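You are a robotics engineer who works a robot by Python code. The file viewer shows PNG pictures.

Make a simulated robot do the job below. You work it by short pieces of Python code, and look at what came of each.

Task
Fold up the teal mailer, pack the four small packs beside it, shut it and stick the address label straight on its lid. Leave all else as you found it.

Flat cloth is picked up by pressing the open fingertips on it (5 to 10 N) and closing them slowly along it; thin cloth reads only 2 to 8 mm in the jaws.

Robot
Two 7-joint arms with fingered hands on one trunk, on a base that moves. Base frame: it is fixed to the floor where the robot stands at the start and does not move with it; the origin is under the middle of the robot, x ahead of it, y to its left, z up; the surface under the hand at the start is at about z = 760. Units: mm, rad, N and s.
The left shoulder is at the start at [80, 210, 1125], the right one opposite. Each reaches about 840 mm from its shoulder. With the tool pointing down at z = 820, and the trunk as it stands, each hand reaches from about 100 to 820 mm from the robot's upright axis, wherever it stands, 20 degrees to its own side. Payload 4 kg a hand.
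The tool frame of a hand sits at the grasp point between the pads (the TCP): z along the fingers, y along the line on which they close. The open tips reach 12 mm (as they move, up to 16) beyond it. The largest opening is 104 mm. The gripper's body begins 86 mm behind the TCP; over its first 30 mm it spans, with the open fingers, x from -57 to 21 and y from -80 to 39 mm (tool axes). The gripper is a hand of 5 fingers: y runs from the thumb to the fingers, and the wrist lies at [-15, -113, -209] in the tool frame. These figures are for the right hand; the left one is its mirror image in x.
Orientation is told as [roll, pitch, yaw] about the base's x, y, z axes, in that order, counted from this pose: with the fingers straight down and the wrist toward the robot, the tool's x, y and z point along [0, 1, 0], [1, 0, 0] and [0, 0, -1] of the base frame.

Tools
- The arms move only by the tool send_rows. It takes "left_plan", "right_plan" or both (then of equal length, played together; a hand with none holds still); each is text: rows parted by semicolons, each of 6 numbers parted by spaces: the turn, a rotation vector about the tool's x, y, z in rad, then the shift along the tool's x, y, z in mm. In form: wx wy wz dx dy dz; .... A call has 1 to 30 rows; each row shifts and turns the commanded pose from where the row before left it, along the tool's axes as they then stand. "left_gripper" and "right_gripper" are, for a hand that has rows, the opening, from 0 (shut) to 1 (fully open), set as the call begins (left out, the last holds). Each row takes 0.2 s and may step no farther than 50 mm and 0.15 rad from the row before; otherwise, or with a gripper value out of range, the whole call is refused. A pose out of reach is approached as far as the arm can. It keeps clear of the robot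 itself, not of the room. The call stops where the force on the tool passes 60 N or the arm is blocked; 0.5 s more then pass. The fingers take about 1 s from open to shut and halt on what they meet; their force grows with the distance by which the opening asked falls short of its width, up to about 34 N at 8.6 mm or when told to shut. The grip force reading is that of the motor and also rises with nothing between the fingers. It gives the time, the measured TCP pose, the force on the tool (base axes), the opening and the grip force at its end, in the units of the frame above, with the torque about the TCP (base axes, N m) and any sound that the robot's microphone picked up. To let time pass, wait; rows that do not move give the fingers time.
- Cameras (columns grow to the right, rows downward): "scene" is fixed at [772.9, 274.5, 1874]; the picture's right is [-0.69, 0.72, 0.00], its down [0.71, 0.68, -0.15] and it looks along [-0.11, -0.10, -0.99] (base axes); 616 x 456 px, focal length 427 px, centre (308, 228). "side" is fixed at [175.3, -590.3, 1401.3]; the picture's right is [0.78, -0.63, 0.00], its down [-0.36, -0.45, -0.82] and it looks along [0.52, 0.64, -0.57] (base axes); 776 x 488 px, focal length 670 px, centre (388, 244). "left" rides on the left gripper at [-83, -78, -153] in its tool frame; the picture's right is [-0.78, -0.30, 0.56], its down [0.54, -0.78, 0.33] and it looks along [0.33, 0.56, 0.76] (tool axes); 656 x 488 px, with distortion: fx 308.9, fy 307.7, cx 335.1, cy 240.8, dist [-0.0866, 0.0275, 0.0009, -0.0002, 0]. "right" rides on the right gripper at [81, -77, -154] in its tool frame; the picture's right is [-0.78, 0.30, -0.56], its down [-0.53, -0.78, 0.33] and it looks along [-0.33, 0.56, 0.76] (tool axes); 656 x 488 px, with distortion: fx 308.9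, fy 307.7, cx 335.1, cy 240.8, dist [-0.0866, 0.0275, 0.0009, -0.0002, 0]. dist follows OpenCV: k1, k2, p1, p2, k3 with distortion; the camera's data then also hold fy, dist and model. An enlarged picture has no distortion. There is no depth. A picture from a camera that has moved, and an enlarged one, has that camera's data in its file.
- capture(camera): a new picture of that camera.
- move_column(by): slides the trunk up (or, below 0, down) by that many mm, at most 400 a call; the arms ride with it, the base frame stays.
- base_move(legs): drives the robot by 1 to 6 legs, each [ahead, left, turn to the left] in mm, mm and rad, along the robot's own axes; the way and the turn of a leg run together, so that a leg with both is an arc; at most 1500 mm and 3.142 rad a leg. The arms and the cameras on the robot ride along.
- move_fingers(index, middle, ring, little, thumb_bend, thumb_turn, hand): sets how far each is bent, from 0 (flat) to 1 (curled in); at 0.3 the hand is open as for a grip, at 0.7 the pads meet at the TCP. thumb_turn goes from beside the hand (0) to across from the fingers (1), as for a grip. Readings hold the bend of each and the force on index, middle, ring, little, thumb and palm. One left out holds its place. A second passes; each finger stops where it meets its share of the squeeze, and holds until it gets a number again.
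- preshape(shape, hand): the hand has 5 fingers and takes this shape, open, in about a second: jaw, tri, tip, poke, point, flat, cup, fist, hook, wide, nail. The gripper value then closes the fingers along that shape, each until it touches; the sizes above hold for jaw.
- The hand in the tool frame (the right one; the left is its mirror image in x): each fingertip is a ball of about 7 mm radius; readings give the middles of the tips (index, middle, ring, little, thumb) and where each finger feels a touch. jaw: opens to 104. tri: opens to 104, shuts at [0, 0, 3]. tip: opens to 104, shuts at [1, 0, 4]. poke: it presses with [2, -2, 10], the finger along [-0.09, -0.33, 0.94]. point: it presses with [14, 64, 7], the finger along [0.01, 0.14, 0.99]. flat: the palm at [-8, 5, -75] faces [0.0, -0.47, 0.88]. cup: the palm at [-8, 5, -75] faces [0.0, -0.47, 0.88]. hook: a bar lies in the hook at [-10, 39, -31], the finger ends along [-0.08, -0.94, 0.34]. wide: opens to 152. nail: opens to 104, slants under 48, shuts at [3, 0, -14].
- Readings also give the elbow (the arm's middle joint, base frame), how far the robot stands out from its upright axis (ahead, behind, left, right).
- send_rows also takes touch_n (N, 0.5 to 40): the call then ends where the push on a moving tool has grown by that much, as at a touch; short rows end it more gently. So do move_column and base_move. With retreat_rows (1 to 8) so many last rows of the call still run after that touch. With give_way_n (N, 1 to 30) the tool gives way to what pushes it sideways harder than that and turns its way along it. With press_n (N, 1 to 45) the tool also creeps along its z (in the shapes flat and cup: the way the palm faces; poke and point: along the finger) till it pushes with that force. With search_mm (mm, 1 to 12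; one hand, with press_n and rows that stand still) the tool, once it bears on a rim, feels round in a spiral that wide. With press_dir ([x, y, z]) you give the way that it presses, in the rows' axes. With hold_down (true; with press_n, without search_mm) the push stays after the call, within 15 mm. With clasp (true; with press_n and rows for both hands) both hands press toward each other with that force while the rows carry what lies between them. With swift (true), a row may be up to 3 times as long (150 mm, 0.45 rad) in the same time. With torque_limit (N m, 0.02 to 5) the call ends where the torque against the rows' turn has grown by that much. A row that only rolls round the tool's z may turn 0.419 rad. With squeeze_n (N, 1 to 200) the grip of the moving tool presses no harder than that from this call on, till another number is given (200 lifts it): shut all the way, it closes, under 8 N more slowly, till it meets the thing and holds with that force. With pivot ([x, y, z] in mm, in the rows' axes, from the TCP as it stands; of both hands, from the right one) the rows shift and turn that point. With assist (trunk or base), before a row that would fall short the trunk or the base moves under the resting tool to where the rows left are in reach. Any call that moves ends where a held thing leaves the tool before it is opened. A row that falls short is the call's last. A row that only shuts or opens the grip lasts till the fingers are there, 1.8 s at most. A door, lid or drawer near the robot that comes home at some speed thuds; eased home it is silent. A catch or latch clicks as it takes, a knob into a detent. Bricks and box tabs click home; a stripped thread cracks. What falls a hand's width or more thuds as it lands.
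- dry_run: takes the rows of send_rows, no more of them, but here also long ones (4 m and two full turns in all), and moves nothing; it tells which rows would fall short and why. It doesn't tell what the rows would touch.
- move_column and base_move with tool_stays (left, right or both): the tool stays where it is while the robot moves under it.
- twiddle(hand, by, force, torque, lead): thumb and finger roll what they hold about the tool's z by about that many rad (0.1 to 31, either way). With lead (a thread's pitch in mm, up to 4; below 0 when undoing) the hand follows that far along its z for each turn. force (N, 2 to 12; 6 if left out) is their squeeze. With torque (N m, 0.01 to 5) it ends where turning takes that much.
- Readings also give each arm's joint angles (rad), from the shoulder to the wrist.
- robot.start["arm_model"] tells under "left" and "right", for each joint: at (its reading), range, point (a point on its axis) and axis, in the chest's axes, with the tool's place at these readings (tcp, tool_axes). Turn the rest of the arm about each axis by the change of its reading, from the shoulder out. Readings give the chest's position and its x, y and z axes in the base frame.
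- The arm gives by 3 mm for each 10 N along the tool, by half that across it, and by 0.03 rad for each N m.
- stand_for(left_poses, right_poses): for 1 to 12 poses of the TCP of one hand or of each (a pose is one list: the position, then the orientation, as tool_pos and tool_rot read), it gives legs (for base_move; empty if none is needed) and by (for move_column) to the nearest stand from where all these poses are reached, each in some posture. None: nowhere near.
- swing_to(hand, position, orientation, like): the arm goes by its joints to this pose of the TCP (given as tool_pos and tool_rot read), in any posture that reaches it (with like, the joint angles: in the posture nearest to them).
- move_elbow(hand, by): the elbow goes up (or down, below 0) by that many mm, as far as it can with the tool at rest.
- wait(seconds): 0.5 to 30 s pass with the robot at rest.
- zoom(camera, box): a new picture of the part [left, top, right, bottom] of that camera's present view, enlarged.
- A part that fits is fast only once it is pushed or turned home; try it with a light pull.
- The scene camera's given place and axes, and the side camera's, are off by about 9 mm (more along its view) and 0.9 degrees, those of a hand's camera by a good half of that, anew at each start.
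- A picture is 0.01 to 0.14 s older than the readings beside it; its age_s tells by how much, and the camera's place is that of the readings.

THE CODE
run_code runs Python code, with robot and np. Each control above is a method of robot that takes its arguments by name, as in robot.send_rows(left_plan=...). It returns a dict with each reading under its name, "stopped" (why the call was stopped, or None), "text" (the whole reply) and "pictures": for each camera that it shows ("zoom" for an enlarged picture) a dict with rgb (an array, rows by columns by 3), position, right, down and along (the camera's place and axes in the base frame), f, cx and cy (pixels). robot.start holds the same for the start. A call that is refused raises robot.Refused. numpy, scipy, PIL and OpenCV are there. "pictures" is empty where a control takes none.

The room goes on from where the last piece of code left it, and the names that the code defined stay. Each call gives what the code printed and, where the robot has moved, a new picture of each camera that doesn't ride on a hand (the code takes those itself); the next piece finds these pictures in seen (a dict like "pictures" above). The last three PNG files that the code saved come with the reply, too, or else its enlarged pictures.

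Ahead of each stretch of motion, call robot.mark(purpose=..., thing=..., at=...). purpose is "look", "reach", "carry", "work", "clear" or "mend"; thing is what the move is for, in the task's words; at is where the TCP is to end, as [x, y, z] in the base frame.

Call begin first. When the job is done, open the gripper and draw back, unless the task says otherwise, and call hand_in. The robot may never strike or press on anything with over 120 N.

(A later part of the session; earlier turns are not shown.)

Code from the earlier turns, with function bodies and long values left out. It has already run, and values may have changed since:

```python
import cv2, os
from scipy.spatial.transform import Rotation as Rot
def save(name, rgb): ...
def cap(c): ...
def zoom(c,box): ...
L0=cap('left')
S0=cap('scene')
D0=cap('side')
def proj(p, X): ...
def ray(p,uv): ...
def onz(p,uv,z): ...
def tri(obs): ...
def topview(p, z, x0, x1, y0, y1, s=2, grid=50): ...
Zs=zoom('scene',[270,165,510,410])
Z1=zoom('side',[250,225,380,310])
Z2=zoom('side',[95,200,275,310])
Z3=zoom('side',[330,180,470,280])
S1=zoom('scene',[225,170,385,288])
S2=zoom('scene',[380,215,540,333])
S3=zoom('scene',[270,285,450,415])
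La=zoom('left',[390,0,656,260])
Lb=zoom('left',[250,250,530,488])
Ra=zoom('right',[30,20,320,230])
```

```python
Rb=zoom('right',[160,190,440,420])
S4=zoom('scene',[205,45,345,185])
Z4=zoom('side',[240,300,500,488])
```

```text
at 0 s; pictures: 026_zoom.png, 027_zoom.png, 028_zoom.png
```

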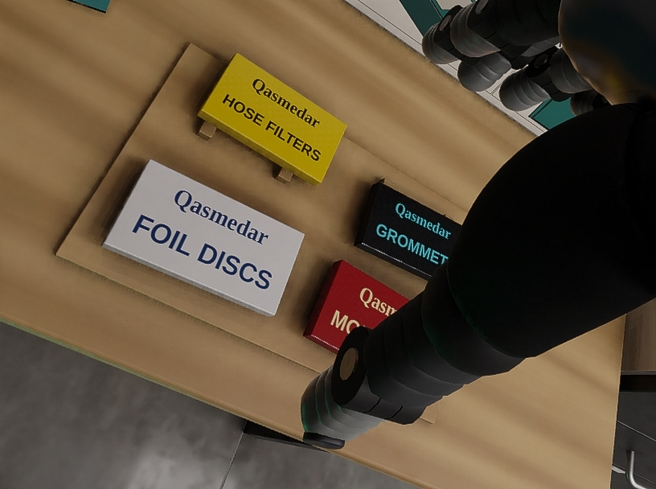

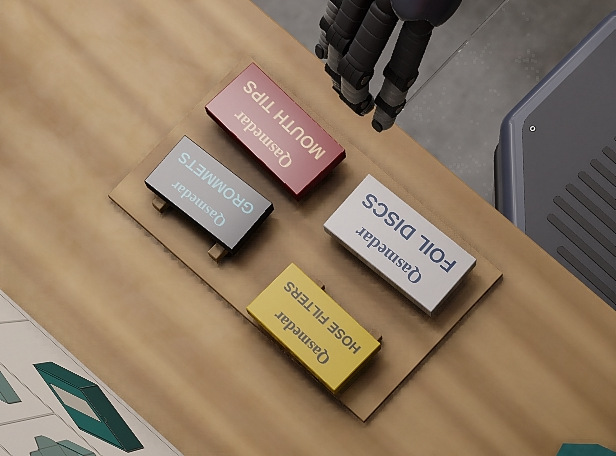

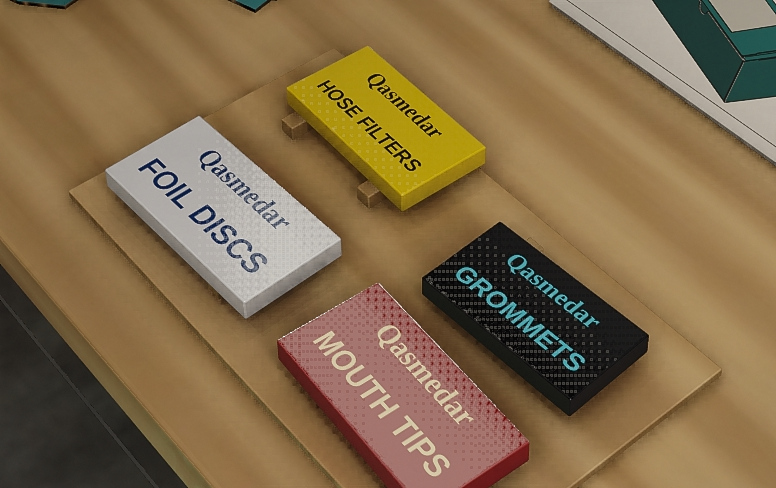

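```python
from scipy.optimize import least_squares
R0m=np.array([[0,1,0],[1,0,0],[0,0,-1.]]).T
def Rof(rpy): return Rot.from_euler('xyz',rpy).as_matrix()@R0m
def rpyof(R): return Rot.from_matrix(R@R0m.T).as_euler('xyz')
def tips(r,h): return np.array(r[h+'_tool_pos'])+np.array(r[h+'_fingertips'])@Rof(r[h+'_tool_rot']).T
CAL={c:np.zeros(6) for c in ('scene','side','left','right')}
def corr(p,c,v=None):
    v=CAL[c] if v is None else v
    M=np.stack([p['right'],p['down'],p['along']],1); U,_,Vt=np.linalg.svd(M); M=U@Vt
    M2=M@Rot.from_rotvec(v[:3]).as_matrix(); q=dict(p)
    q['right'],q['down'],q['along']=M2.T; q['position']=p['position']+M@v[3:]; return q
OBS=[]
def ob(p,c,**k):
    for n,uv in k.items(): OBS.append((p,c,n,np.array(uv,float)))
ob(S1,'scene',bRIn=(334,60),bRF=(523.3,207.5),bRB=(470,305.5),lFR=(231,165),lFL=(278,274),lBL=(110,346),lBR=(65,236),bRFe=(494,43),tFL=(259,17),card=(86,97))
ob(S2,'scene',bLF=(210,187.5),bLB=(159,288.5),bLIn=(448,270),tab=(573,238),bLFe=(365,121))
ob(S3,'scene',bRD=(51,102))
ob(La,'left',lFL=(258,177),lFR=(380,122),lBR=(344,15),lBL=(237,72),bRIn=(517,271),bRIf=(343,204),bRB=(218,374),bRF=(292,429),bRFe=(500,432),bRD=(112,221),tFL=(598,197),card=(521,64))
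ob(Lb,'left',bLB=(228,92.5),bLF=(280,168),bLIn=(153,339),tab=(133,477),bLFe=(284,350))
ob(Ra,'right',lFL=(400,142),lFR=(472,237),lBR=(587,200),lBL=(526,118),bRIn=(379,407),bRIf=(431,265),bRB=(162,172),bRF=(100.5,258.5),bRFe=(176,437),bRD=(372,42),tFL=(467,441),card=(587,367))
ob(Rb,'right',yFL=(237,53),yFR=(347,125),yNR=(316,179),yNL=(200,110),wFL=(150,160),wFR=(304,234),wNR=(272,311),wNL=(104,242),rFL=(341,260),kFL=(383,183),tFL=(191,43),tNL=(57,254))
ob(S4,'scene',yFL=(336,391),yFR=(248,309),yNR=(292,263),yNL=(379,342),wFL=(431,313),wFR=(324,225),wNR=(369,174),wNL=(476,260),rFL=(297,195),rFR=(205,108),rNL=(345,149),kFL=(232,250),kFR=(145,181),kNR=(185,135),kNL=(272,204),tFL=(364,420),tNL=(502,275),tFR=(108,196))
ob(Z4,'side',yFL=(367,46),yFR=(485,147),yNR=(402,196),yNL=(287,87),wFL=(198,116),wFR=(340,239),wNR=(245,302),wNL=(106,171),rFL=(378,283),rFR=(528,443),rNL=(278,340),kFL=(500,222),kFR=(648,335),kNR=(570,400),kNL=(423,277),tNL=(69,192),tFR=(721,371))
ob(Z1,'side',bRIn=(410,451),bRIf=(718,213),bRF=(49.5,185),bRB=(233,65))
ob(Z2,'side',bLF=(333,75),bRF=(694.5,254),bLFe=(42,116),bRFe=(648,446))
ob(Z3,'side',lFL=(182,144),lFR=(241,268),lBR=(584,210),lBL=(509,93),bRD=(350,74))
TL=tips(robot.start,'left'); TR=tips(robot.start,'right')
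ANCH=[(Z2,'side',TR[4],(450,176),1.5),(S2,'scene',TL[0],(162,33),1.5),(S2,'scene',TL[3],(251,90),1.5),(S4,'scene',TR[0],(383,120),1.5),(Lb,'left',TL[4],(317,305),2),(Rb,'right',TR[4],(328,415),2),(Rb,'right',TR[0],(441,45),2)]
def bundle(zb=None,verbose=True):
    names=sorted({o[2] for o in OBS}); cams=list(CAL)
    X0=np.array([tri([(corr(p,c),uv) for p,c,m,uv in OBS if m==n])[0] for n in names]); ix={n:i for i,n in enumerate(names)}
    def res(v):
        cv_={c:v[6*i:6*i+6] for i,c in enumerate(cams)}; X=v[25:].reshape(-1,3); out=[]; cache={}
        def cp(p,c):
            if id(p) not in cache: cache[id(p)]=corr(p,c,cv_[c])
            return cache[id(p)]
        for p,c,n,uv in OBS: out+=list((proj(cp(p,c),X[ix[n]])-uv)/1.2)
        for p,c,P,uv,s in ANCH: out+=list((proj(cp(p,c),P)-uv)/(s*p['f']/np.linalg.norm(P-p['position'])))
        for c in cams:
            k=1 if c in('scene','side') else .55
            out+=list(cv_[c][:3]/(.011*k))+list(cv_[c][3:]/(np.array([6,6,10])*k))
        for n in names:
            if n[0]=='b': out.append((X[ix[n],2]-v[24])/.7)
        out.append((v[24]-(zb or 763))/(.3 if zb else 8))
        return np.array(out)
    s=least_squares(res,np.r_[np.concatenate([CAL[c] for c in cams]),763,X0.ravel()],x_scale='jac',loss='soft_l1')
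    for i,c in enumerate(cams): CAL[c]=s.x[6*i:6*i+6]
    P={n:s.x[25:].reshape(-1,3)[ix[n]] for n in names}
    if verbose:
        print('zb',s.x[24],'rms',np.sqrt(np.mean(s.fun**2)))
        for c in cams: print(c,np.round(np.degrees(CAL[c][:3]),2),np.round(CAL[c][3:],1))
        for p,c,Q,uv,_ in ANCH: print(c,np.round(proj(corr(p,c),Q)-uv,1))
    return P
np.set_printoptions(suppress=True,precision=2,linewidth=160)
P=bundle()
for n in P: print(n,P[n].round(1))
```

```text
zb 764.854618593169 rms 0.5911403694760703
scene [-0.28 -0.65 -0.  ] [-1.2 -8.8 14.5]
side [ 0.32 -0.36 -0.3 ] [-1.5 -1.4 -6.9]
left [-0.19  0.11  0.28] [-8.5 -2.3  3.7]
right [ 0.08 -0.48 -0.21] [0.9 6.9 3. ]
side [0.5 0.5]
scene [ 5.1 -0.4]
scene [-0.1 -0.7]
scene [-0.6 -0.7]
left [-1.2 -7.2]
right [ 0.6 -5.2]
right [-1.3  5.8]
bLB [575.7 464.  764.9]
bLF [503.  444.3 764.9]
bLFe [397.6 488.9 764.6]
bLIn [435.3 592.4 764.8]
bRB [630.6 257.9 765.2]
bRD [857.5 255.5 764.8]
bRF [557.5 238.5 764.8]
bRFe [488.1 147.1 765. ]
bRIf [698.9 109.5 764.7]
bRIn [572.2  75.7 764.9]
card [707.9 -27.7 765.9]
kFL [ 560.9 -154.6  788.4]
kFR [ 569.2 -247.   787.4]
kNL [ 511.4 -157.8  787.3]
kNR [ 518.3 -251.4  787.3]
lBL [813.1 114.9 838.5]
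lBR [784.1  45.3 838.2]
lFL [708.  158.6 837.3]
lFR [679.1  88.5 837.1]
rFL [ 492.2 -148.2  788. ]
rFR [ 490.  -256.4  786.8]
rNL [ 437.3 -147.4  789. ]
tFL [586.4  18.1 765.7]
tFR [ 595.1 -270.1  765.2]
tNL [418.2  13.4 764.8]
tab [360.7 639.5 760.5]
wFL [487.8  -0.8 786.8]
wFR [ 495.  -114.8  787.3]
wNL [431.3  -4.8 785.9]
wNR [ 439.3 -117.5  785.7]
yFL [588.1 -11.3 787.4]
yFR [ 588.4 -110.2  787.4]
yNL [535.  -12.4 788.4]
yNR [ 536.7 -109.1  785. ]
at 0 s; pictures: none, as the robot has not moved
```

```python
def planeview(p,O,ex,ey,a0,a1,b0,b1,s=2,grid=20):
    # picture up = +ex (a), left = +ey (b)
    As=a1-np.arange(int((a1-a0)*s))/s; Bs=b1-np.arange(int((b1-b0)*s))/s
    Bm,Am=np.meshgrid(Bs,As); Pp=np.asarray(O)+Am[...,None]*np.asarray(ex)+Bm[...,None]*np.asarray(ey)
    uv=proj(p,Pp).astype(np.float32)
    im=cv2.remap(np.ascontiguousarray(p['rgb']),uv[...,0],uv[...,1],cv2.INTER_CUBIC)
    im=np.clip(im.astype(float)*1.4,0,255).astype(np.uint8)
    if grid:
        ov=im.copy()
        for a in np.arange(np.ceil(a0/grid)*grid,a1,grid): r=int((a1-a)*s); cv2.line(ov,(0,r),(im.shape[1],r),(255,255,0),1)
        for b in np.arange(np.ceil(b0/grid)*grid,b1,grid): c=int((b1-b)*s); cv2.line(ov,(c,0),(c,im.shape[0]),(255,255,0),1)
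        im=cv2.addWeighted(ov,.2,im,.8,0)
        for a in np.arange(np.ceil(a0/grid)*grid,a1,grid): cv2.putText(im,str(int(a)),(2,int((a1-a)*s)-2),0,.4,(255,255,0),1)
        for b in np.arange(np.ceil(b0/grid)*grid,b1,grid): cv2.putText(im,str(int(b)),(int((b1-b)*s)+2,12),0,.35,(255,255,0),1)
    return im
C0=(P['bLB']+P['bLF']+P['bRB']+P['bRF'])/4
vv=P['bLB']+P['bLF']-P['bRB']-P['bRF']; th0=np.arctan2(-vv[0],vv[1]); print(C0,np.degrees(th0))
eu=np.array([np.cos(th0),np.sin(th0),0]); ev=np.array([-np.sin(th0),np.cos(th0),0]); ez=np.array([0,0,1.])
save('a.png',planeview(corr(Zs,'scene'),C0,eu,ev,-180,380,-300,300,2.2))
def inb(p,c,uv): X=onz(corr(p,c),uv,C0[2])-C0; return np.array([X@eu,X@ev]).round(1)
for nm,p,c,uv in [('RF slot',Z1,'side',(7,208)),('',Z1,'side',(82,158)),('',Z1,'side',(92,162)),('',Z1,'side',(17,212)),('outer top near',Z1,'side',(172,355)),('spine end',Z1,'side',(184,349)),('outer top far',Z1,'side',(521,107)),('spine far',Z1,'side',(514,102)),('inner near',Z1,'side',(410,451)),('inner far',Z1,'side',(718,213)),('tab',Z1,'side',(458,425)),('tab',Z1,'side',(517,379)),('base cor',Z1,'side',(327,17)),('base cor',Z2,'side',(635,304)),('front top R',Z2,'side',(483,403)),('front top L',Z2,'side',(104,191)),('notch',Z2,'side',(302,303)),('ear',Z2,'side',(750,372)),('ear',Z2,'side',(648,446)),('ear',Z2,'side',(573,441)),('lid',S3,'scene',(108,182)),('lid',S3,'scene',(355,323)),('dust',S3,'scene',(456,332)),('dust',S3,'scene',(486,272)),('lidhinge',S3,'scene',(444,152)),('lidhinge',S3,'scene',(196,13)),('tuck',S3,'scene',(200,350)),('tuck',S3,'scene',(347,322))]: print(nm,inb(p,c,uv))
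save('b.png',topview(corr(S0,'scene'),761,250,1000,-500,700,1.0))
```

```text
[566.71 351.19 764.95] 14.887733590399156
RF slot [ -52.9 -105.1]
 [ -22.8 -104.5]
 [ -22.5 -108.3]
 [ -52.5 -108.8]
outer top near [ -73.4 -189.8]
spine end [ -69.6 -190.5]
outer top far [  72.5 -189.3]
spine far [  73.2 -185.9]
inner near [ -65.5 -267.8]
inner far [  65.2 -267.9]
tab [ -50.  -270.8]
tab [ -26.  -270.8]
base cor [  74.2 -110.9]
base cor [ -73.5 -112.3]
front top R [-146.4 -112.4]
front top L [-146.1  109.2]
notch [-146.8  -12.7]
ear [ -77.3 -175.6]
ear [-128.2 -176.8]
ear [-141.9 -153.9]
lid [ 286.1 -101.8]
lid [285.9 101.8]
dust [256.1 168. ]
dust [208.5 167.8]
lidhinge [147.9 102.4]
lidhinge [ 147.5 -104.3]
tuck [356.7  13.3]
tuck [288.1  96.4]
at 0 s; pictures: a.png, b.png
```

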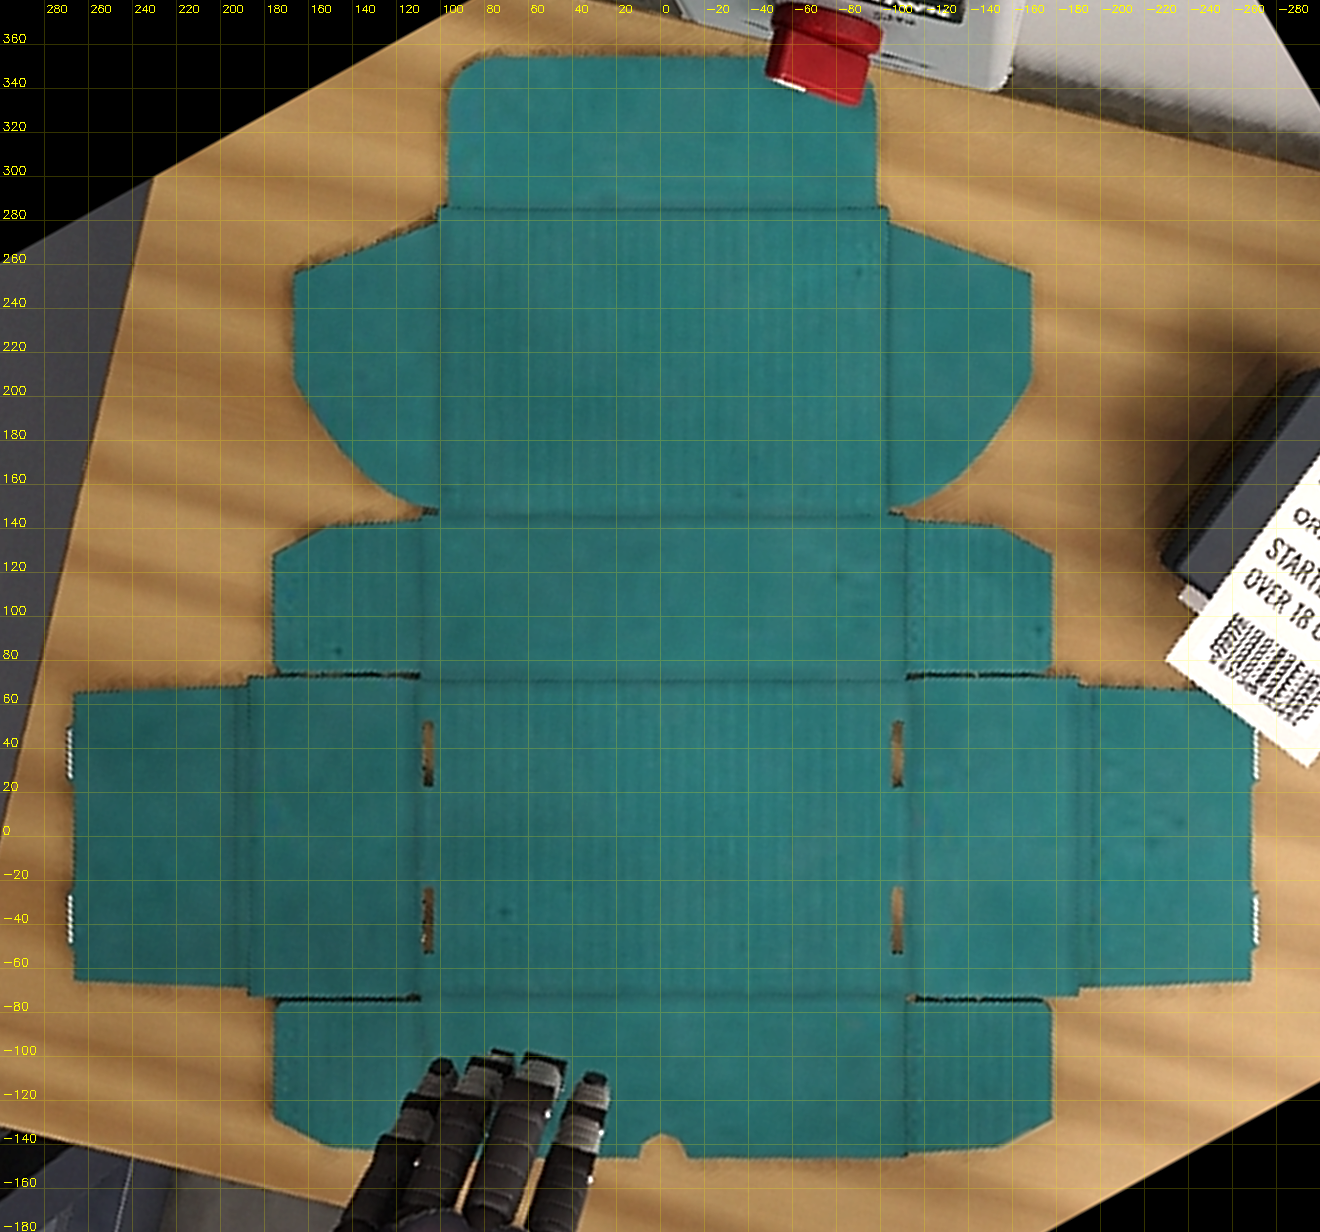

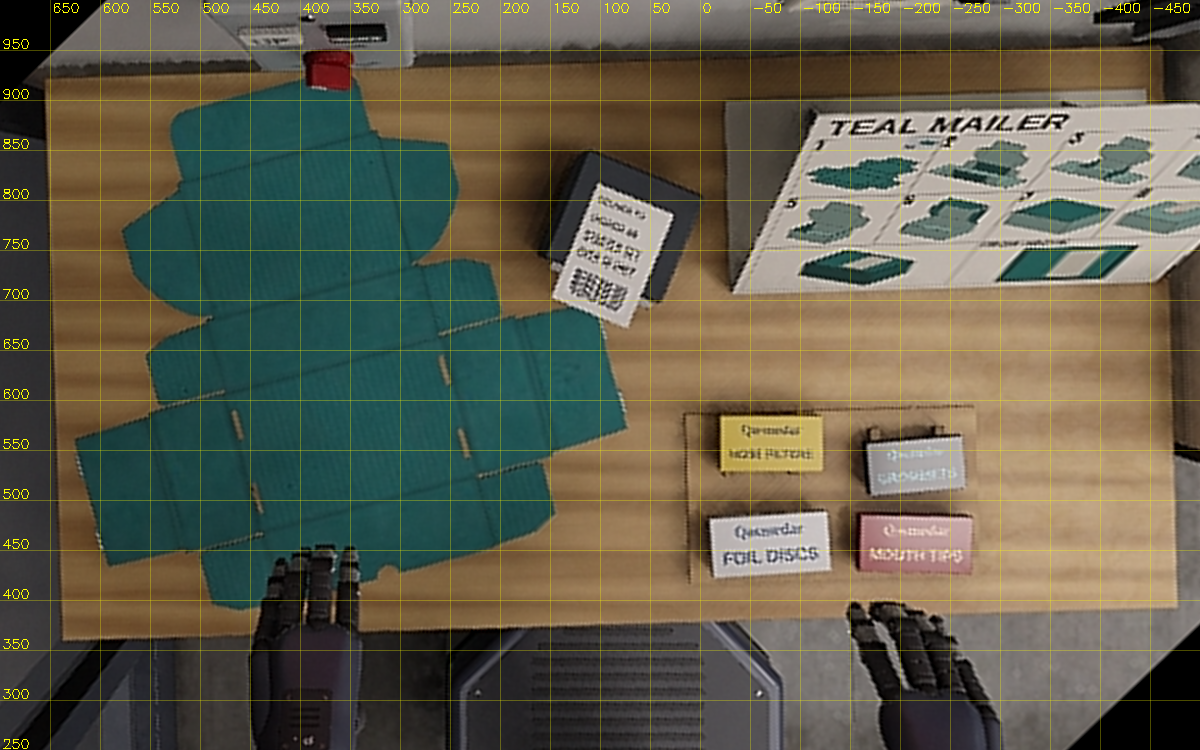

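```python
Z5=zoom('side',[130,50,350,260])
Z6=zoom('side',[265,140,345,225])
R6=zoom('right',[330,160,450,260])
for uv in [(0,455),(150,390),(60,430)]: print('floor',onz(corr(D0,'side'),uv,0))
for uv in [(520,255),(616,215),(530,290),(616,275),(333,85),(371,50),(455,78),(460,140),(435,168)]: print('floor sc',onz(corr(S0,'scene'),uv,0))
for uv in [(360,27),(420,25),(395,33),(527,30),(620,45)]:
    p=corr(D0,'side'); d=ray(p,uv); print([ (p['position']+d*(x-p['position'][0])/d[0]).round() for x in (900,950)])
for uv in [(232,398),(272,347),(318,420),(288,455)]:
    p=corr(S0,'scene'); d=ray(p,uv); print([ (p['position']+d*(x-p['position'][0])/d[0]).round() for x in (890,920,950)])
```

```text
floor [ 84.53 875.67   0.  ]
floor [469.05 851.7    0.  ]
floor [228.04 863.24   0.  ]
floor sc [ 35.47 810.38  -0.  ]
floor sc [-389.72  999.29    0.  ]
floor sc [121.46 937.68   0.  ]
floor sc [-182.72 1161.55    0.  ]
floor sc [  26.12 -314.95    0.  ]
floor sc [-222.4  -305.83    0.  ]
floor sc [-387.01   69.15    0.  ]
floor sc [-177.76  281.65    0.  ]
floor sc [ -2.18 286.82   0.  ]
[array([ 900.,  404., 1037.]), array([ 950.,  472., 1011.])]
[array([ 900.,  238., 1079.]), array([ 950.,  295., 1057.])]
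[array([ 900.,  303., 1050.]), array([ 950.,  364., 1026.])]
[array([ 900.,   14., 1124.]), array([ 950.,   56., 1105.])]
[array([ 900., -134., 1141.]), array([ 950., -102., 1123.])]
[array([ 890.,  281., 1446.]), array([ 920.,  285., 1346.]), array([ 950.,  288., 1246.])]
[array([ 890.,  284., 1074.]), array([920., 288., 884.]), array([950., 292., 694.])]
[array([ 890.,  395., 1237.]), array([ 920.,  426., 1086.]), array([950., 458., 935.])]
[array([ 890.,  354., 1444.]), array([ 920.,  375., 1343.]), array([ 950.,  396., 1242.])]
at 0 s; pictures: 029_zoom.png, 030_zoom.png, 031_zoom.png
```

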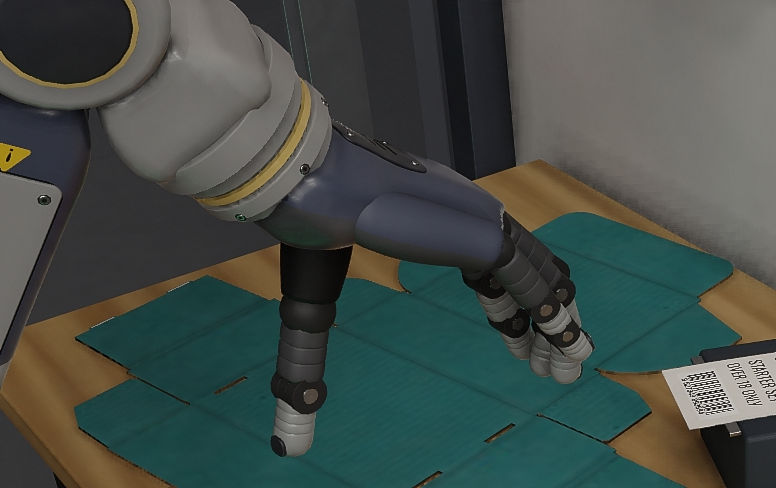

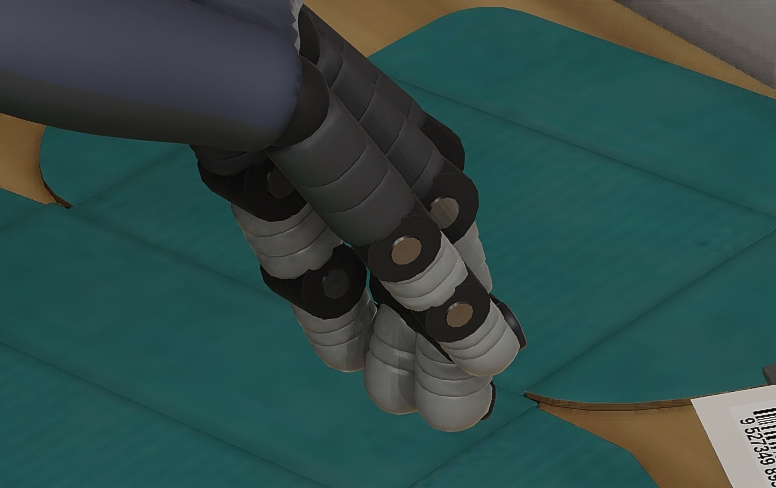

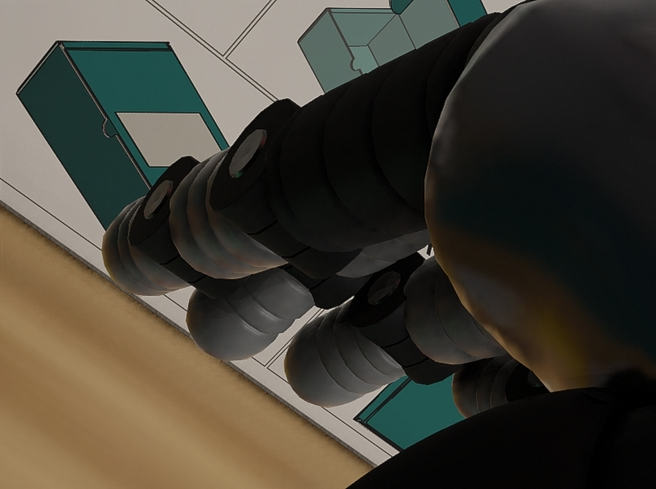

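```python
st=robot.start
def pose(r,h): return np.array(r[h+'_tool_pos'],float), Rof(r[h+'_tool_rot'])
pR,RR=pose(st,'right')
def ontoolx(p,uv,x,pp,R):
    d=R.T@ray(p,uv); o=R.T@(p['position']-pp); return o+d*(x-o[0])/d[0]
c5=corr(Z5,'side')
for n,uv,x in [('thumb tip',(295,438),0),('thumb IP axle',(310,396),-10),('thumb MCP',(308,313),0),('thumb base',(316,250),0),('little DIP',(570,337),-52),('little PIP',(547,311),-52),('little MCP',(493,250),-45),('ring PIP',(560,295),-36),('index PIP',(493,283),-2),('index DIP',(515,325),-2),('wrist ring',(262,160),-15)]:
    print(n,ontoolx(c5,uv,x,pR,RR).round())
c6=corr(R6,'right')
for n,uv,x in [('idx PIP',(248,153),17),('idx DIP',(158,199),15),('idx tip',(140,260),6)]: print(n,ontoolx(c6,uv,x,pR,RR).round())
print('thumb IP',ontoolx(corr(Rb,'right'),(349,364),10,pR,RR).round())
AM=st['arm_model']
def fk(h,q):
    m=AM[h]; R=np.eye(3); t=np.zeros(3); pts=[]; axs=[]
    for i in range(7):
        a=np.array(m['axis'][i]); a=a/np.linalg.norm(a); pt=np.array(m['point'][i])
        pts.append(R@pt+t); axs.append(R@a)
        Ri=Rot.from_rotvec(a*(q[i]-m['at'][i])).as_matrix()
        t=t+R@(pt-Ri@pt); R=R@Ri
    return R@np.array(m['tcp'])+t, R@np.array(m['tool_axes']).T, np.array(pts), np.array(axs)
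def chest(r): return np.array(r['chest position']), np.array(r['chest axes']).T
def ik(h,p,R,q0,ch,w=0.02):
    cp,cR=ch; pl=cR.T@(p-cp); Rl=cR.T@R; lo,hi=np.array(AM[h]['range']).T
    q0=np.clip(q0,lo+.02,hi-.02); mid=(lo+hi)/2
    def f(q):
        a,b,_,_=fk(h,q); return np.r_[(a-pl)/100,Rot.from_matrix(Rl.T@b).as_rotvec(),w*(q-q0),0.01*((q-mid)/(hi-mid))**4]
    s=least_squares(f,q0,bounds=(lo,hi)); a,b,pts,_=fk(h,s.x)
    return s.x, np.linalg.norm(a-pl), np.linalg.norm(s.fun[3:6]), (pts@cR.T+cp)
for h in ('left','right'):
    a,b,pts,axs=fk(h,st[h+'_joint angles']); cp,cR=chest(st); print(cR@a+cp,(pts@cR.T+cp).round())
print([m for m in dir(robot) if not m.startswith('_')])
```

```text
thumb tip [  0. -59.   1.]
thumb IP axle [-10. -53. -23.]
thumb MCP [  0. -44. -54.]
thumb base [  0. -36. -80.]
little DIP [-52.  47. -33.]
little PIP [-52.  37. -50.]
little MCP [-45.  19. -81.]
ring PIP [-36.  54. -44.]
index PIP [ -2.  41. -40.]
index DIP [ -2.  50. -16.]
wrist ring [ -15.  -57. -130.]
idx PIP [ 17.  45. -38.]
idx DIP [ 15.  53. -14.]
idx tip [ 6. 59.  4.]
thumb IP [ 10. -53. -20.]
[ 455.32  340.7  1011.76] [[  80.  211. 1196.]
 [  80.  211. 1126.]
 [ 126.  272. 1078.]
 [ 220.  413.  952.]
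 [ 249.  385. 1041.]
 [ 341.  355. 1221.]
 [ 384.  356. 1165.]]
[ 422.01  -53.57 1041.61] [[  80. -209. 1196.]
 [  80. -209. 1126.]
 [ 118. -135. 1091.]
 [ 194.   36.  993.]
 [ 222.   -8. 1076.]
 [ 308.  -69. 1251.]
 [ 351.  -69. 1195.]]
['Refused', 'start']
at 0 s; pictures: none, as the robot has not moved
```

```python
def onx(p,uv,x):
    d=ray(p,uv); return p['position']+d*(x-p['position'][0])/d[0]
for uv in [(290,5),(294,110)]: print('side',onx(corr(D0,'side'),uv,950).round())
for uv in [(0,128),(180,207)]: print('left',onx(corr(L0,'left'),uv,950).round())
for uv in [(405,432),(425,455)]: print('scene',onx(corr(S0,'scene'),uv,950).round())
def bright(p,g=0.55,s=1): 
    im=(255*(p['rgb']/255.)**g).astype(np.uint8); return cv2.resize(im,None,fx=s,fy=s,interpolation=cv2.INTER_CUBIC) if s!=1 else im
save('a.png',bright(S0,.5,2)); save('b.png',bright(D0,.5,1.6)); save('c.png',bright(L0,.5,1.6))
```

```text
side [950. 733. 999.]
side [950. 754. 743.]
left [ 950.  743. 1171.]
left [950. 743. 850.]
scene [ 950. 1066. -348.]
scene [ 950. 1153. -224.]
at 0 s; pictures: a.png, b.png, c.png
```

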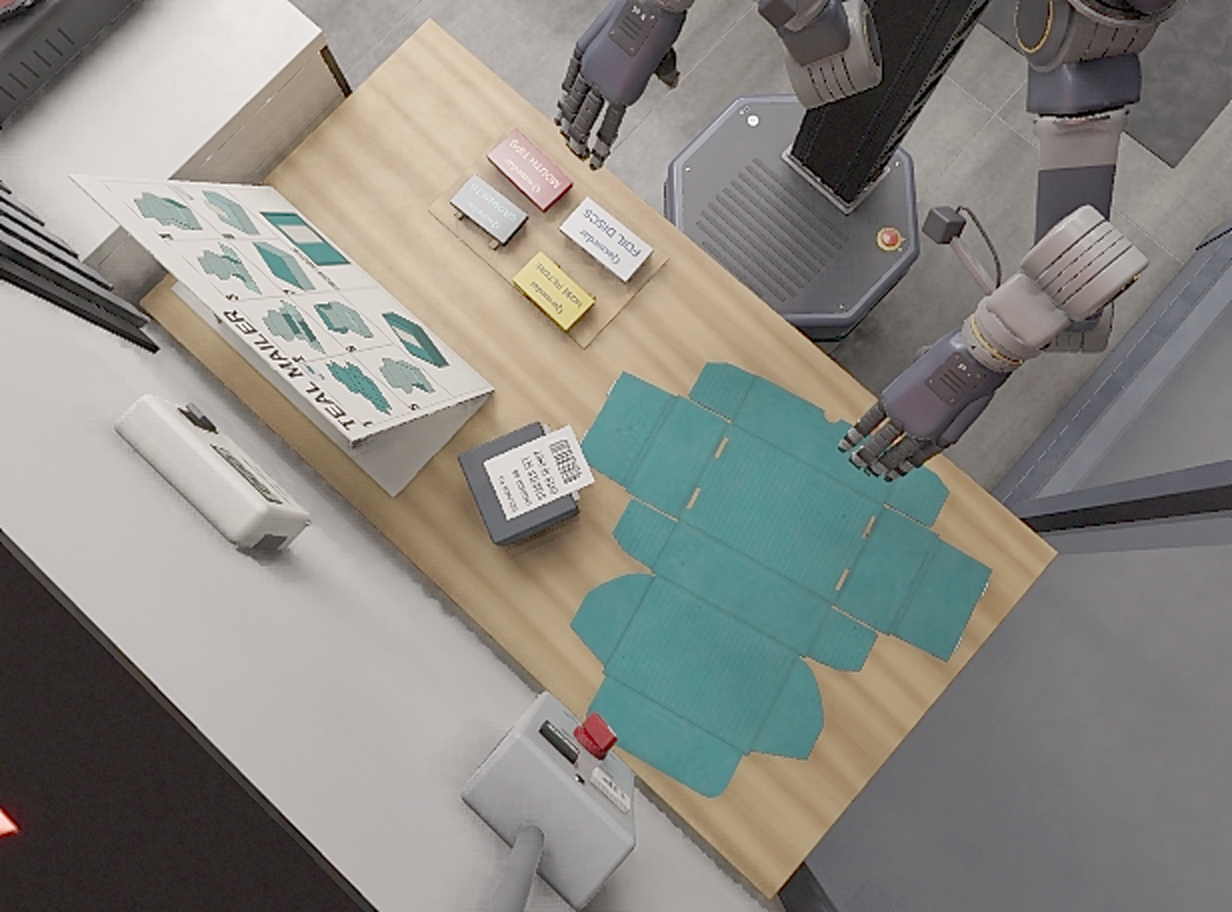

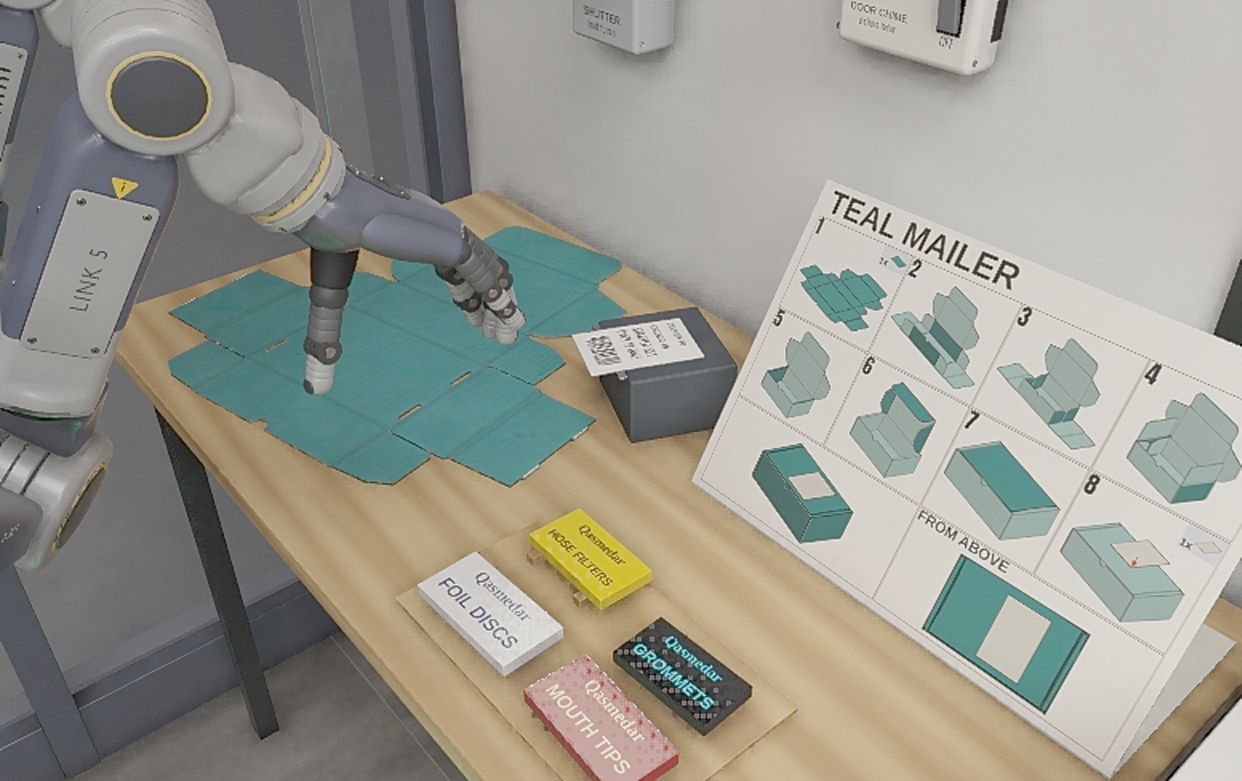

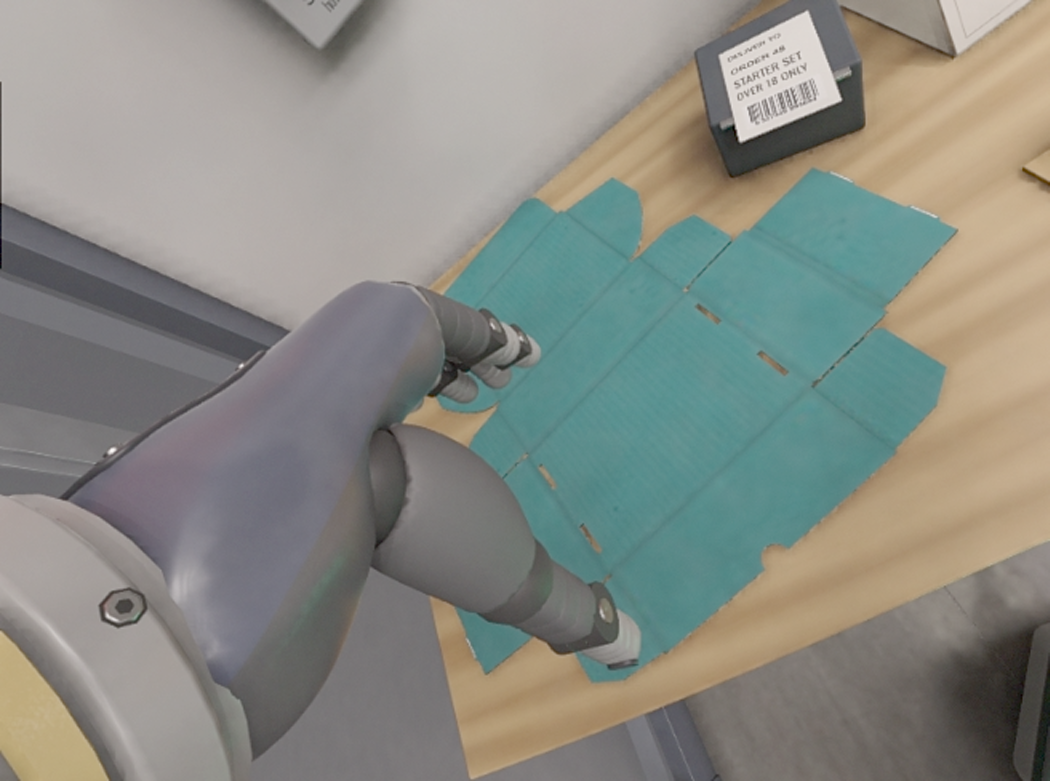

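```python
for uv in [(56,481),(187,409),(166,461),(45,487)]: print('floor',onz(corr(D0,'side'),uv,0).round())
for uv in [(495,252),(616,112)]: print('floor sc',onz(corr(S0,'scene'),uv,0).round())
ZT=761.5
class Box: pass
B=Box(); B.c=np.array([510,325,ZT]); B.th=th0
def Rz(a): return Rot.from_euler('z',a).as_matrix()
def W(u,v,z): return B.c+Rz(B.th)@np.array([u,v,z],float)
def Wi(X): return (np.asarray(X)-B.c)@Rz(B.th)
def RB(yaw=0,pitch=0,roll=0):
    # degrees, box frame; pitch>0: fingers swing forward (tool +y side rises); roll about the hand's forward axis
    return Rz(B.th+np.radians(yaw))@Rot.from_euler('y',-np.radians(pitch)).as_matrix()@Rot.from_euler('x',np.radians(roll)).as_matrix()@R0m
def tcp_for(X,R,off): return np.asarray(X)-R@np.asarray(off,float)
TH=(0,-20,0)
keys={'L front':('left',(-155,70,5),(-15,15),TH),'L front end':('left',(-50,70,60),(-15,15),TH),'L dust':('left',(240,172,8),(-70,10),TH),'L dust up':('left',(30,150,170),(-70,10),TH),
'L side':('left',(0,275,8),(-90,10),TH),'L side top':('left',(0,110,140),(-90,30),TH),'L pinch':('left',(0,110,25),(-90,0),(0,0,0)),'R hold':('right',(0,-50,10),(70,0),(0,0,0)),'R side':('right',(0,-275,8),(90,10),TH)}
for D in (480,540):
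  for dz in (0,100,200):
    print('D',D,'dz',dz)
    ch=(W(-D,0,0)*[1,1,0]+[0,0,1126+dz],Rz(B.th))
    for n,(h,X,o,off) in keys.items():
        R=RB(*o); q0=np.array([0.5,1.0,-0.3,1.5,0.4,-1.2,0.]) * (1 if h=='left' else np.array([-1,1,-1,1,-1,1,-1]))
        q,e,er,pts=ik(h,tcp_for(W(*X),R,off),R,q0,ch)
        print('  %-12s'%n,q.round(2),round(e),round(er,2),'elbow',pts[3].round(),'wrist',pts[5].round())
```

```text
floor [172. 708.   0.]
floor [521. 722.   0.]
floor [406. 596.  -0.]
floor [146. 707.  -0.]
floor sc [100. 724.   0.]
floor sc [-765.  705.    0.]
D 480 dz 0
  L front      [ 0.09 -0.54 -0.49  2.22 -0.28 -0.82  0.04] 0 0.0 elbow [-95. 373. 879.] wrist [198. 368. 945.]
  L front end  [ 0.21  0.03 -0.6   2.09 -0.09 -1.22  0.13] 0 0.0 elbow [ 56. 430. 826.] wrist [ 299.  395. 1000.]
  L dust       [ 0.13  1.27  0.07  0.03  0.8  -1.08 -1.65] 7 0.16 elbow [ 328.  528. 1020.] wrist [600. 642. 961.]
  L dust up    [ 0.46  0.85 -0.44  1.52  1.15 -1.75 -0.77] 0 0.0 elbow [222. 570. 915.] wrist [ 439.  592. 1121.]
  L side       [ 0.67  0.7  -0.42  1.1   1.11 -1.9  -1.63] 0 0.0 elbow [169. 572. 886.] wrist [421. 719. 959.]
  L side top   [ 0.39  0.68 -0.29  1.39  1.44 -1.81 -1.15] 0 0.0 elbow [203. 534. 882.] wrist [ 449.  614. 1036.]
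  L pinch      [ 0.43  0.65 -0.61  1.38  1.02 -1.72 -1.2 ] 0 0.0 elbow [190. 539. 878.] wrist [467. 545. 996.]
  R hold       [-0.39  0.47  0.35  1.52  0.43 -1.68 -1.06] 0 0.0 elbow [266.  94. 850.] wrist [528. 163. 981.]
  R side       [ 0.47  0.67 -0.07  1.11  0.88 -2.01 -1.7 ] 0 0.0 elbow [342. -19. 878.] wrist [628. -61. 959.]
D 480 dz 100
  L front      [ 0.21 -0.59 -0.44  1.9  -0.14 -0.46 -0.13] 0 0.0 elbow [-99. 347. 988.] wrist [198. 368. 945.]
  L front end  [ 0.22 -0.16 -0.53  1.86 -0.11 -0.82  0.04] 0 0.0 elbow [  6. 403. 933.] wrist [ 299.  395. 1000.]
  L dust       [ 0.1   1.1   0.1   0.03  0.85 -0.82 -1.81] 16 0.29 elbow [ 311.  512. 1074.] wrist [572. 615. 967.]
  L dust up    [ 0.48  0.63 -0.47  1.45  1.05 -1.61 -0.99] 0 0.0 elbow [182. 540. 975.] wrist [ 439.  592. 1121.]
  L side       [ 0.6   0.64 -0.36  0.83  0.99 -1.73 -1.89] 0 0.0 elbow [170. 554. 976.] wrist [421. 719. 959.]
  L side top   [ 0.39  0.55 -0.3   1.23  1.35 -1.74 -1.44] 0 0.0 elbow [176. 513. 961.] wrist [ 449.  614. 1036.]
  L pinch      [ 0.39  0.53 -0.59  1.17  0.92 -1.53 -1.42] 0 0.0 elbow [170. 516. 960.] wrist [467. 545. 996.]
  R hold       [-0.4   0.36  0.38  1.3   0.47 -1.4  -1.21] 0 0.0 elbow [242.  78. 939.] wrist [528. 163. 981.]
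  R side       [ 0.2   0.66  0.52  0.84  0.39 -1.88 -2.08] 0 0.0 elbow [345.  38. 978.] wrist [628. -61. 959.]
D 480 dz 200
  L front      [ 0.26 -0.5  -0.41  1.52  0.02 -0.17 -0.27] 0 0.0 elbow [ -74.  351. 1071.] wrist [198. 368. 945.]
  L front end  [ 0.28 -0.19 -0.53  1.54 -0.1  -0.48  0.01] 0 0.0 elbow [   1.  395. 1035.] wrist [ 299.  395. 1000.]
  L dust       [ 0.04  0.94  0.18  0.03  0.95 -0.52 -2.04] 40 0.47 elbow [ 289.  489. 1134.] wrist [534. 571. 981.]
  L dust up    [ 0.47  0.49 -0.46  1.28  0.99 -1.45 -1.23] 0 0.0 elbow [ 157.  514. 1054.] wrist [ 439.  591. 1121.]
  L side       [ 0.46  0.76 -0.14  0.28  0.85 -1.48 -2.23] 0 0.0 elbow [ 210.  552. 1095.] wrist [420. 718. 960.]
  L side top   [ 0.34  0.51 -0.24  0.95  1.27 -1.65 -1.74] 0 0.0 elbow [ 171.  500. 1055.] wrist [ 449.  614. 1036.]
  L pinch      [ 0.28  0.51 -0.49  0.83  0.91 -1.3  -1.67] 0 0.0 elbow [ 176.  499. 1057.] wrist [467. 545. 996.]
  R hold       [-0.39  0.37  0.43  0.96  0.5  -1.13 -1.43] 0 0.0 elbow [ 245.   80. 1040.] wrist [528. 163. 981.]
  R side       [ 0.32  0.77  0.63  0.3   0.18 -1.53 -2.3 ] 0 0.0 elbow [ 374.   18. 1100.] wrist [628. -61. 960.]
D 540 dz 0
  L front      [ 0.16 -0.28 -0.51  2.1  -0.17 -0.94  0.04] 0 0.0 elbow [-85. 376. 843.] wrist [198. 368. 945.]
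  L front end  [ 0.24  0.25 -0.62  1.9   0.01 -1.2   0.17] 0 0.0 elbow [ 55. 446. 832.] wrist [299. 395. 999.]
  L dust       [ 0.09  1.26  0.08  0.03  0.82 -0.83 -1.68] 21 0.38 elbow [ 273.  502. 1017.] wrist [549. 605. 956.]
  L dust up    [ 0.35  0.97 -0.36  1.23  1.1  -1.7  -0.89] 0 0.0 elbow [201. 550. 943.] wrist [ 439.  592. 1121.]
  L side       [ 0.5   0.89 -0.3   0.76  1.04 -1.82 -1.73] 0 0.0 elbow [165. 565. 923.] wrist [421. 719. 959.]
  L side top   [ 0.28  0.85 -0.19  1.08  1.37 -1.79 -1.28] 0 0.0 elbow [190. 520. 914.] wrist [ 448.  614. 1036.]
  L pinch      [ 0.29  0.81 -0.5   1.07  1.01 -1.66 -1.3 ] 0 0.0 elbow [180. 523. 908.] wrist [467. 545. 996.]
  R hold       [-0.34  0.65  0.38  1.25  0.37 -1.62 -1.15] 0 0.0 elbow [252. 103. 877.] wrist [528. 163. 981.]
  R side       [ 0.19  0.91  0.49  0.77  0.37 -1.98 -1.92] 0 0.0 elbow [342.  27. 928.] wrist [628. -61. 959.]
D 540 dz 100
  L front      [ 0.23 -0.36 -0.48  1.8  -0.13 -0.57 -0.04] 0 0.0 elbow [-102.  359.  952.] wrist [198. 368. 945.]
  L front end  [ 0.24  0.07 -0.57  1.69 -0.04 -0.85  0.1 ] 0 0.0 elbow [  9. 420. 926.] wrist [ 299.  395. 1000.]
  L dust       [ 0.05  1.1   0.13  0.03  0.89 -0.58 -1.86] 37 0.5 elbow [ 256.  484. 1073.] wrist [522. 573. 964.]
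  L dust up    [ 0.36  0.79 -0.39  1.16  1.04 -1.55 -1.08] 0 0.0 elbow [ 169.  531. 1004.] wrist [ 439.  591. 1121.]
  L side       [ 0.43  0.89 -0.18  0.4   0.9  -1.62 -2.02] 0 0.0 elbow [ 179.  551. 1024.] wrist [421. 718. 960.]
  L side top   [ 0.26  0.74 -0.17  0.91  1.29 -1.71 -1.55] 0 0.0 elbow [172. 505. 993.] wrist [ 448.  614. 1036.]
  L pinch      [ 0.23  0.72 -0.45  0.85  0.94 -1.47 -1.52] 0 0.0 elbow [169. 503. 990.] wrist [467. 545. 996.]
  R hold       [-0.34  0.58  0.42  1.02  0.39 -1.36 -1.3 ] 0 0.0 elbow [236.  93. 965.] wrist [528. 163. 981.]
  R side       [ 0.25  0.92  0.6   0.41  0.22 -1.7  -2.12] 0 0.0 elbow [ 346.   15. 1031.] wrist [628. -61. 960.]
D 540 dz 200
  L front      [ 0.34 -0.31 -0.52  1.43 -0.04 -0.26 -0.15] 0 0.0 elbow [ -85.  355. 1046.] wrist [198. 368. 945.]
  L front end  [ 0.23  0.04 -0.56  1.38 -0.08 -0.51  0.12] 0 0.0 elbow [   1.  415. 1026.] wrist [ 299.  395. 1000.]
  L dust       [ 0.    0.95  0.19  0.03  1.06 -0.36 -2.13] 75 0.62 elbow [ 236.  465. 1137.] wrist [486. 538. 988.]
  L dust up    [ 0.33  0.69 -0.36  0.98  1.01 -1.38 -1.3 ] 0 0.0 elbow [ 152.  511. 1083.] wrist [ 439.  591. 1121.]
  L side       [ 0.38  0.92  0.01  0.03  0.75 -1.28 -2.28] 6 0.12 elbow [ 192.  543. 1130.] wrist [399. 696. 974.]
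  L side top   [ 0.2   0.75 -0.06  0.56  1.18 -1.62 -1.87] 0 0.0 elbow [ 179.  493. 1094.] wrist [ 448.  614. 1036.]
  L pinch      [ 0.09  0.77 -0.24  0.39  0.87 -1.24 -1.82] 0 0.0 elbow [ 192.  479. 1098.] wrist [467. 545. 996.]
  R hold       [-0.31  0.63  0.52  0.62  0.38 -1.07 -1.54] 0 0.0 elbow [ 249.   97. 1073.] wrist [528. 163. 981.]
  R side       [ 0.36  0.93  0.72  0.03  0.05 -1.28 -2.29] 5 0.12 elbow [ 349.   -8. 1134.] wrist [599. -53. 973.]
at 0 s; pictures: none, as the robot has not moved
```

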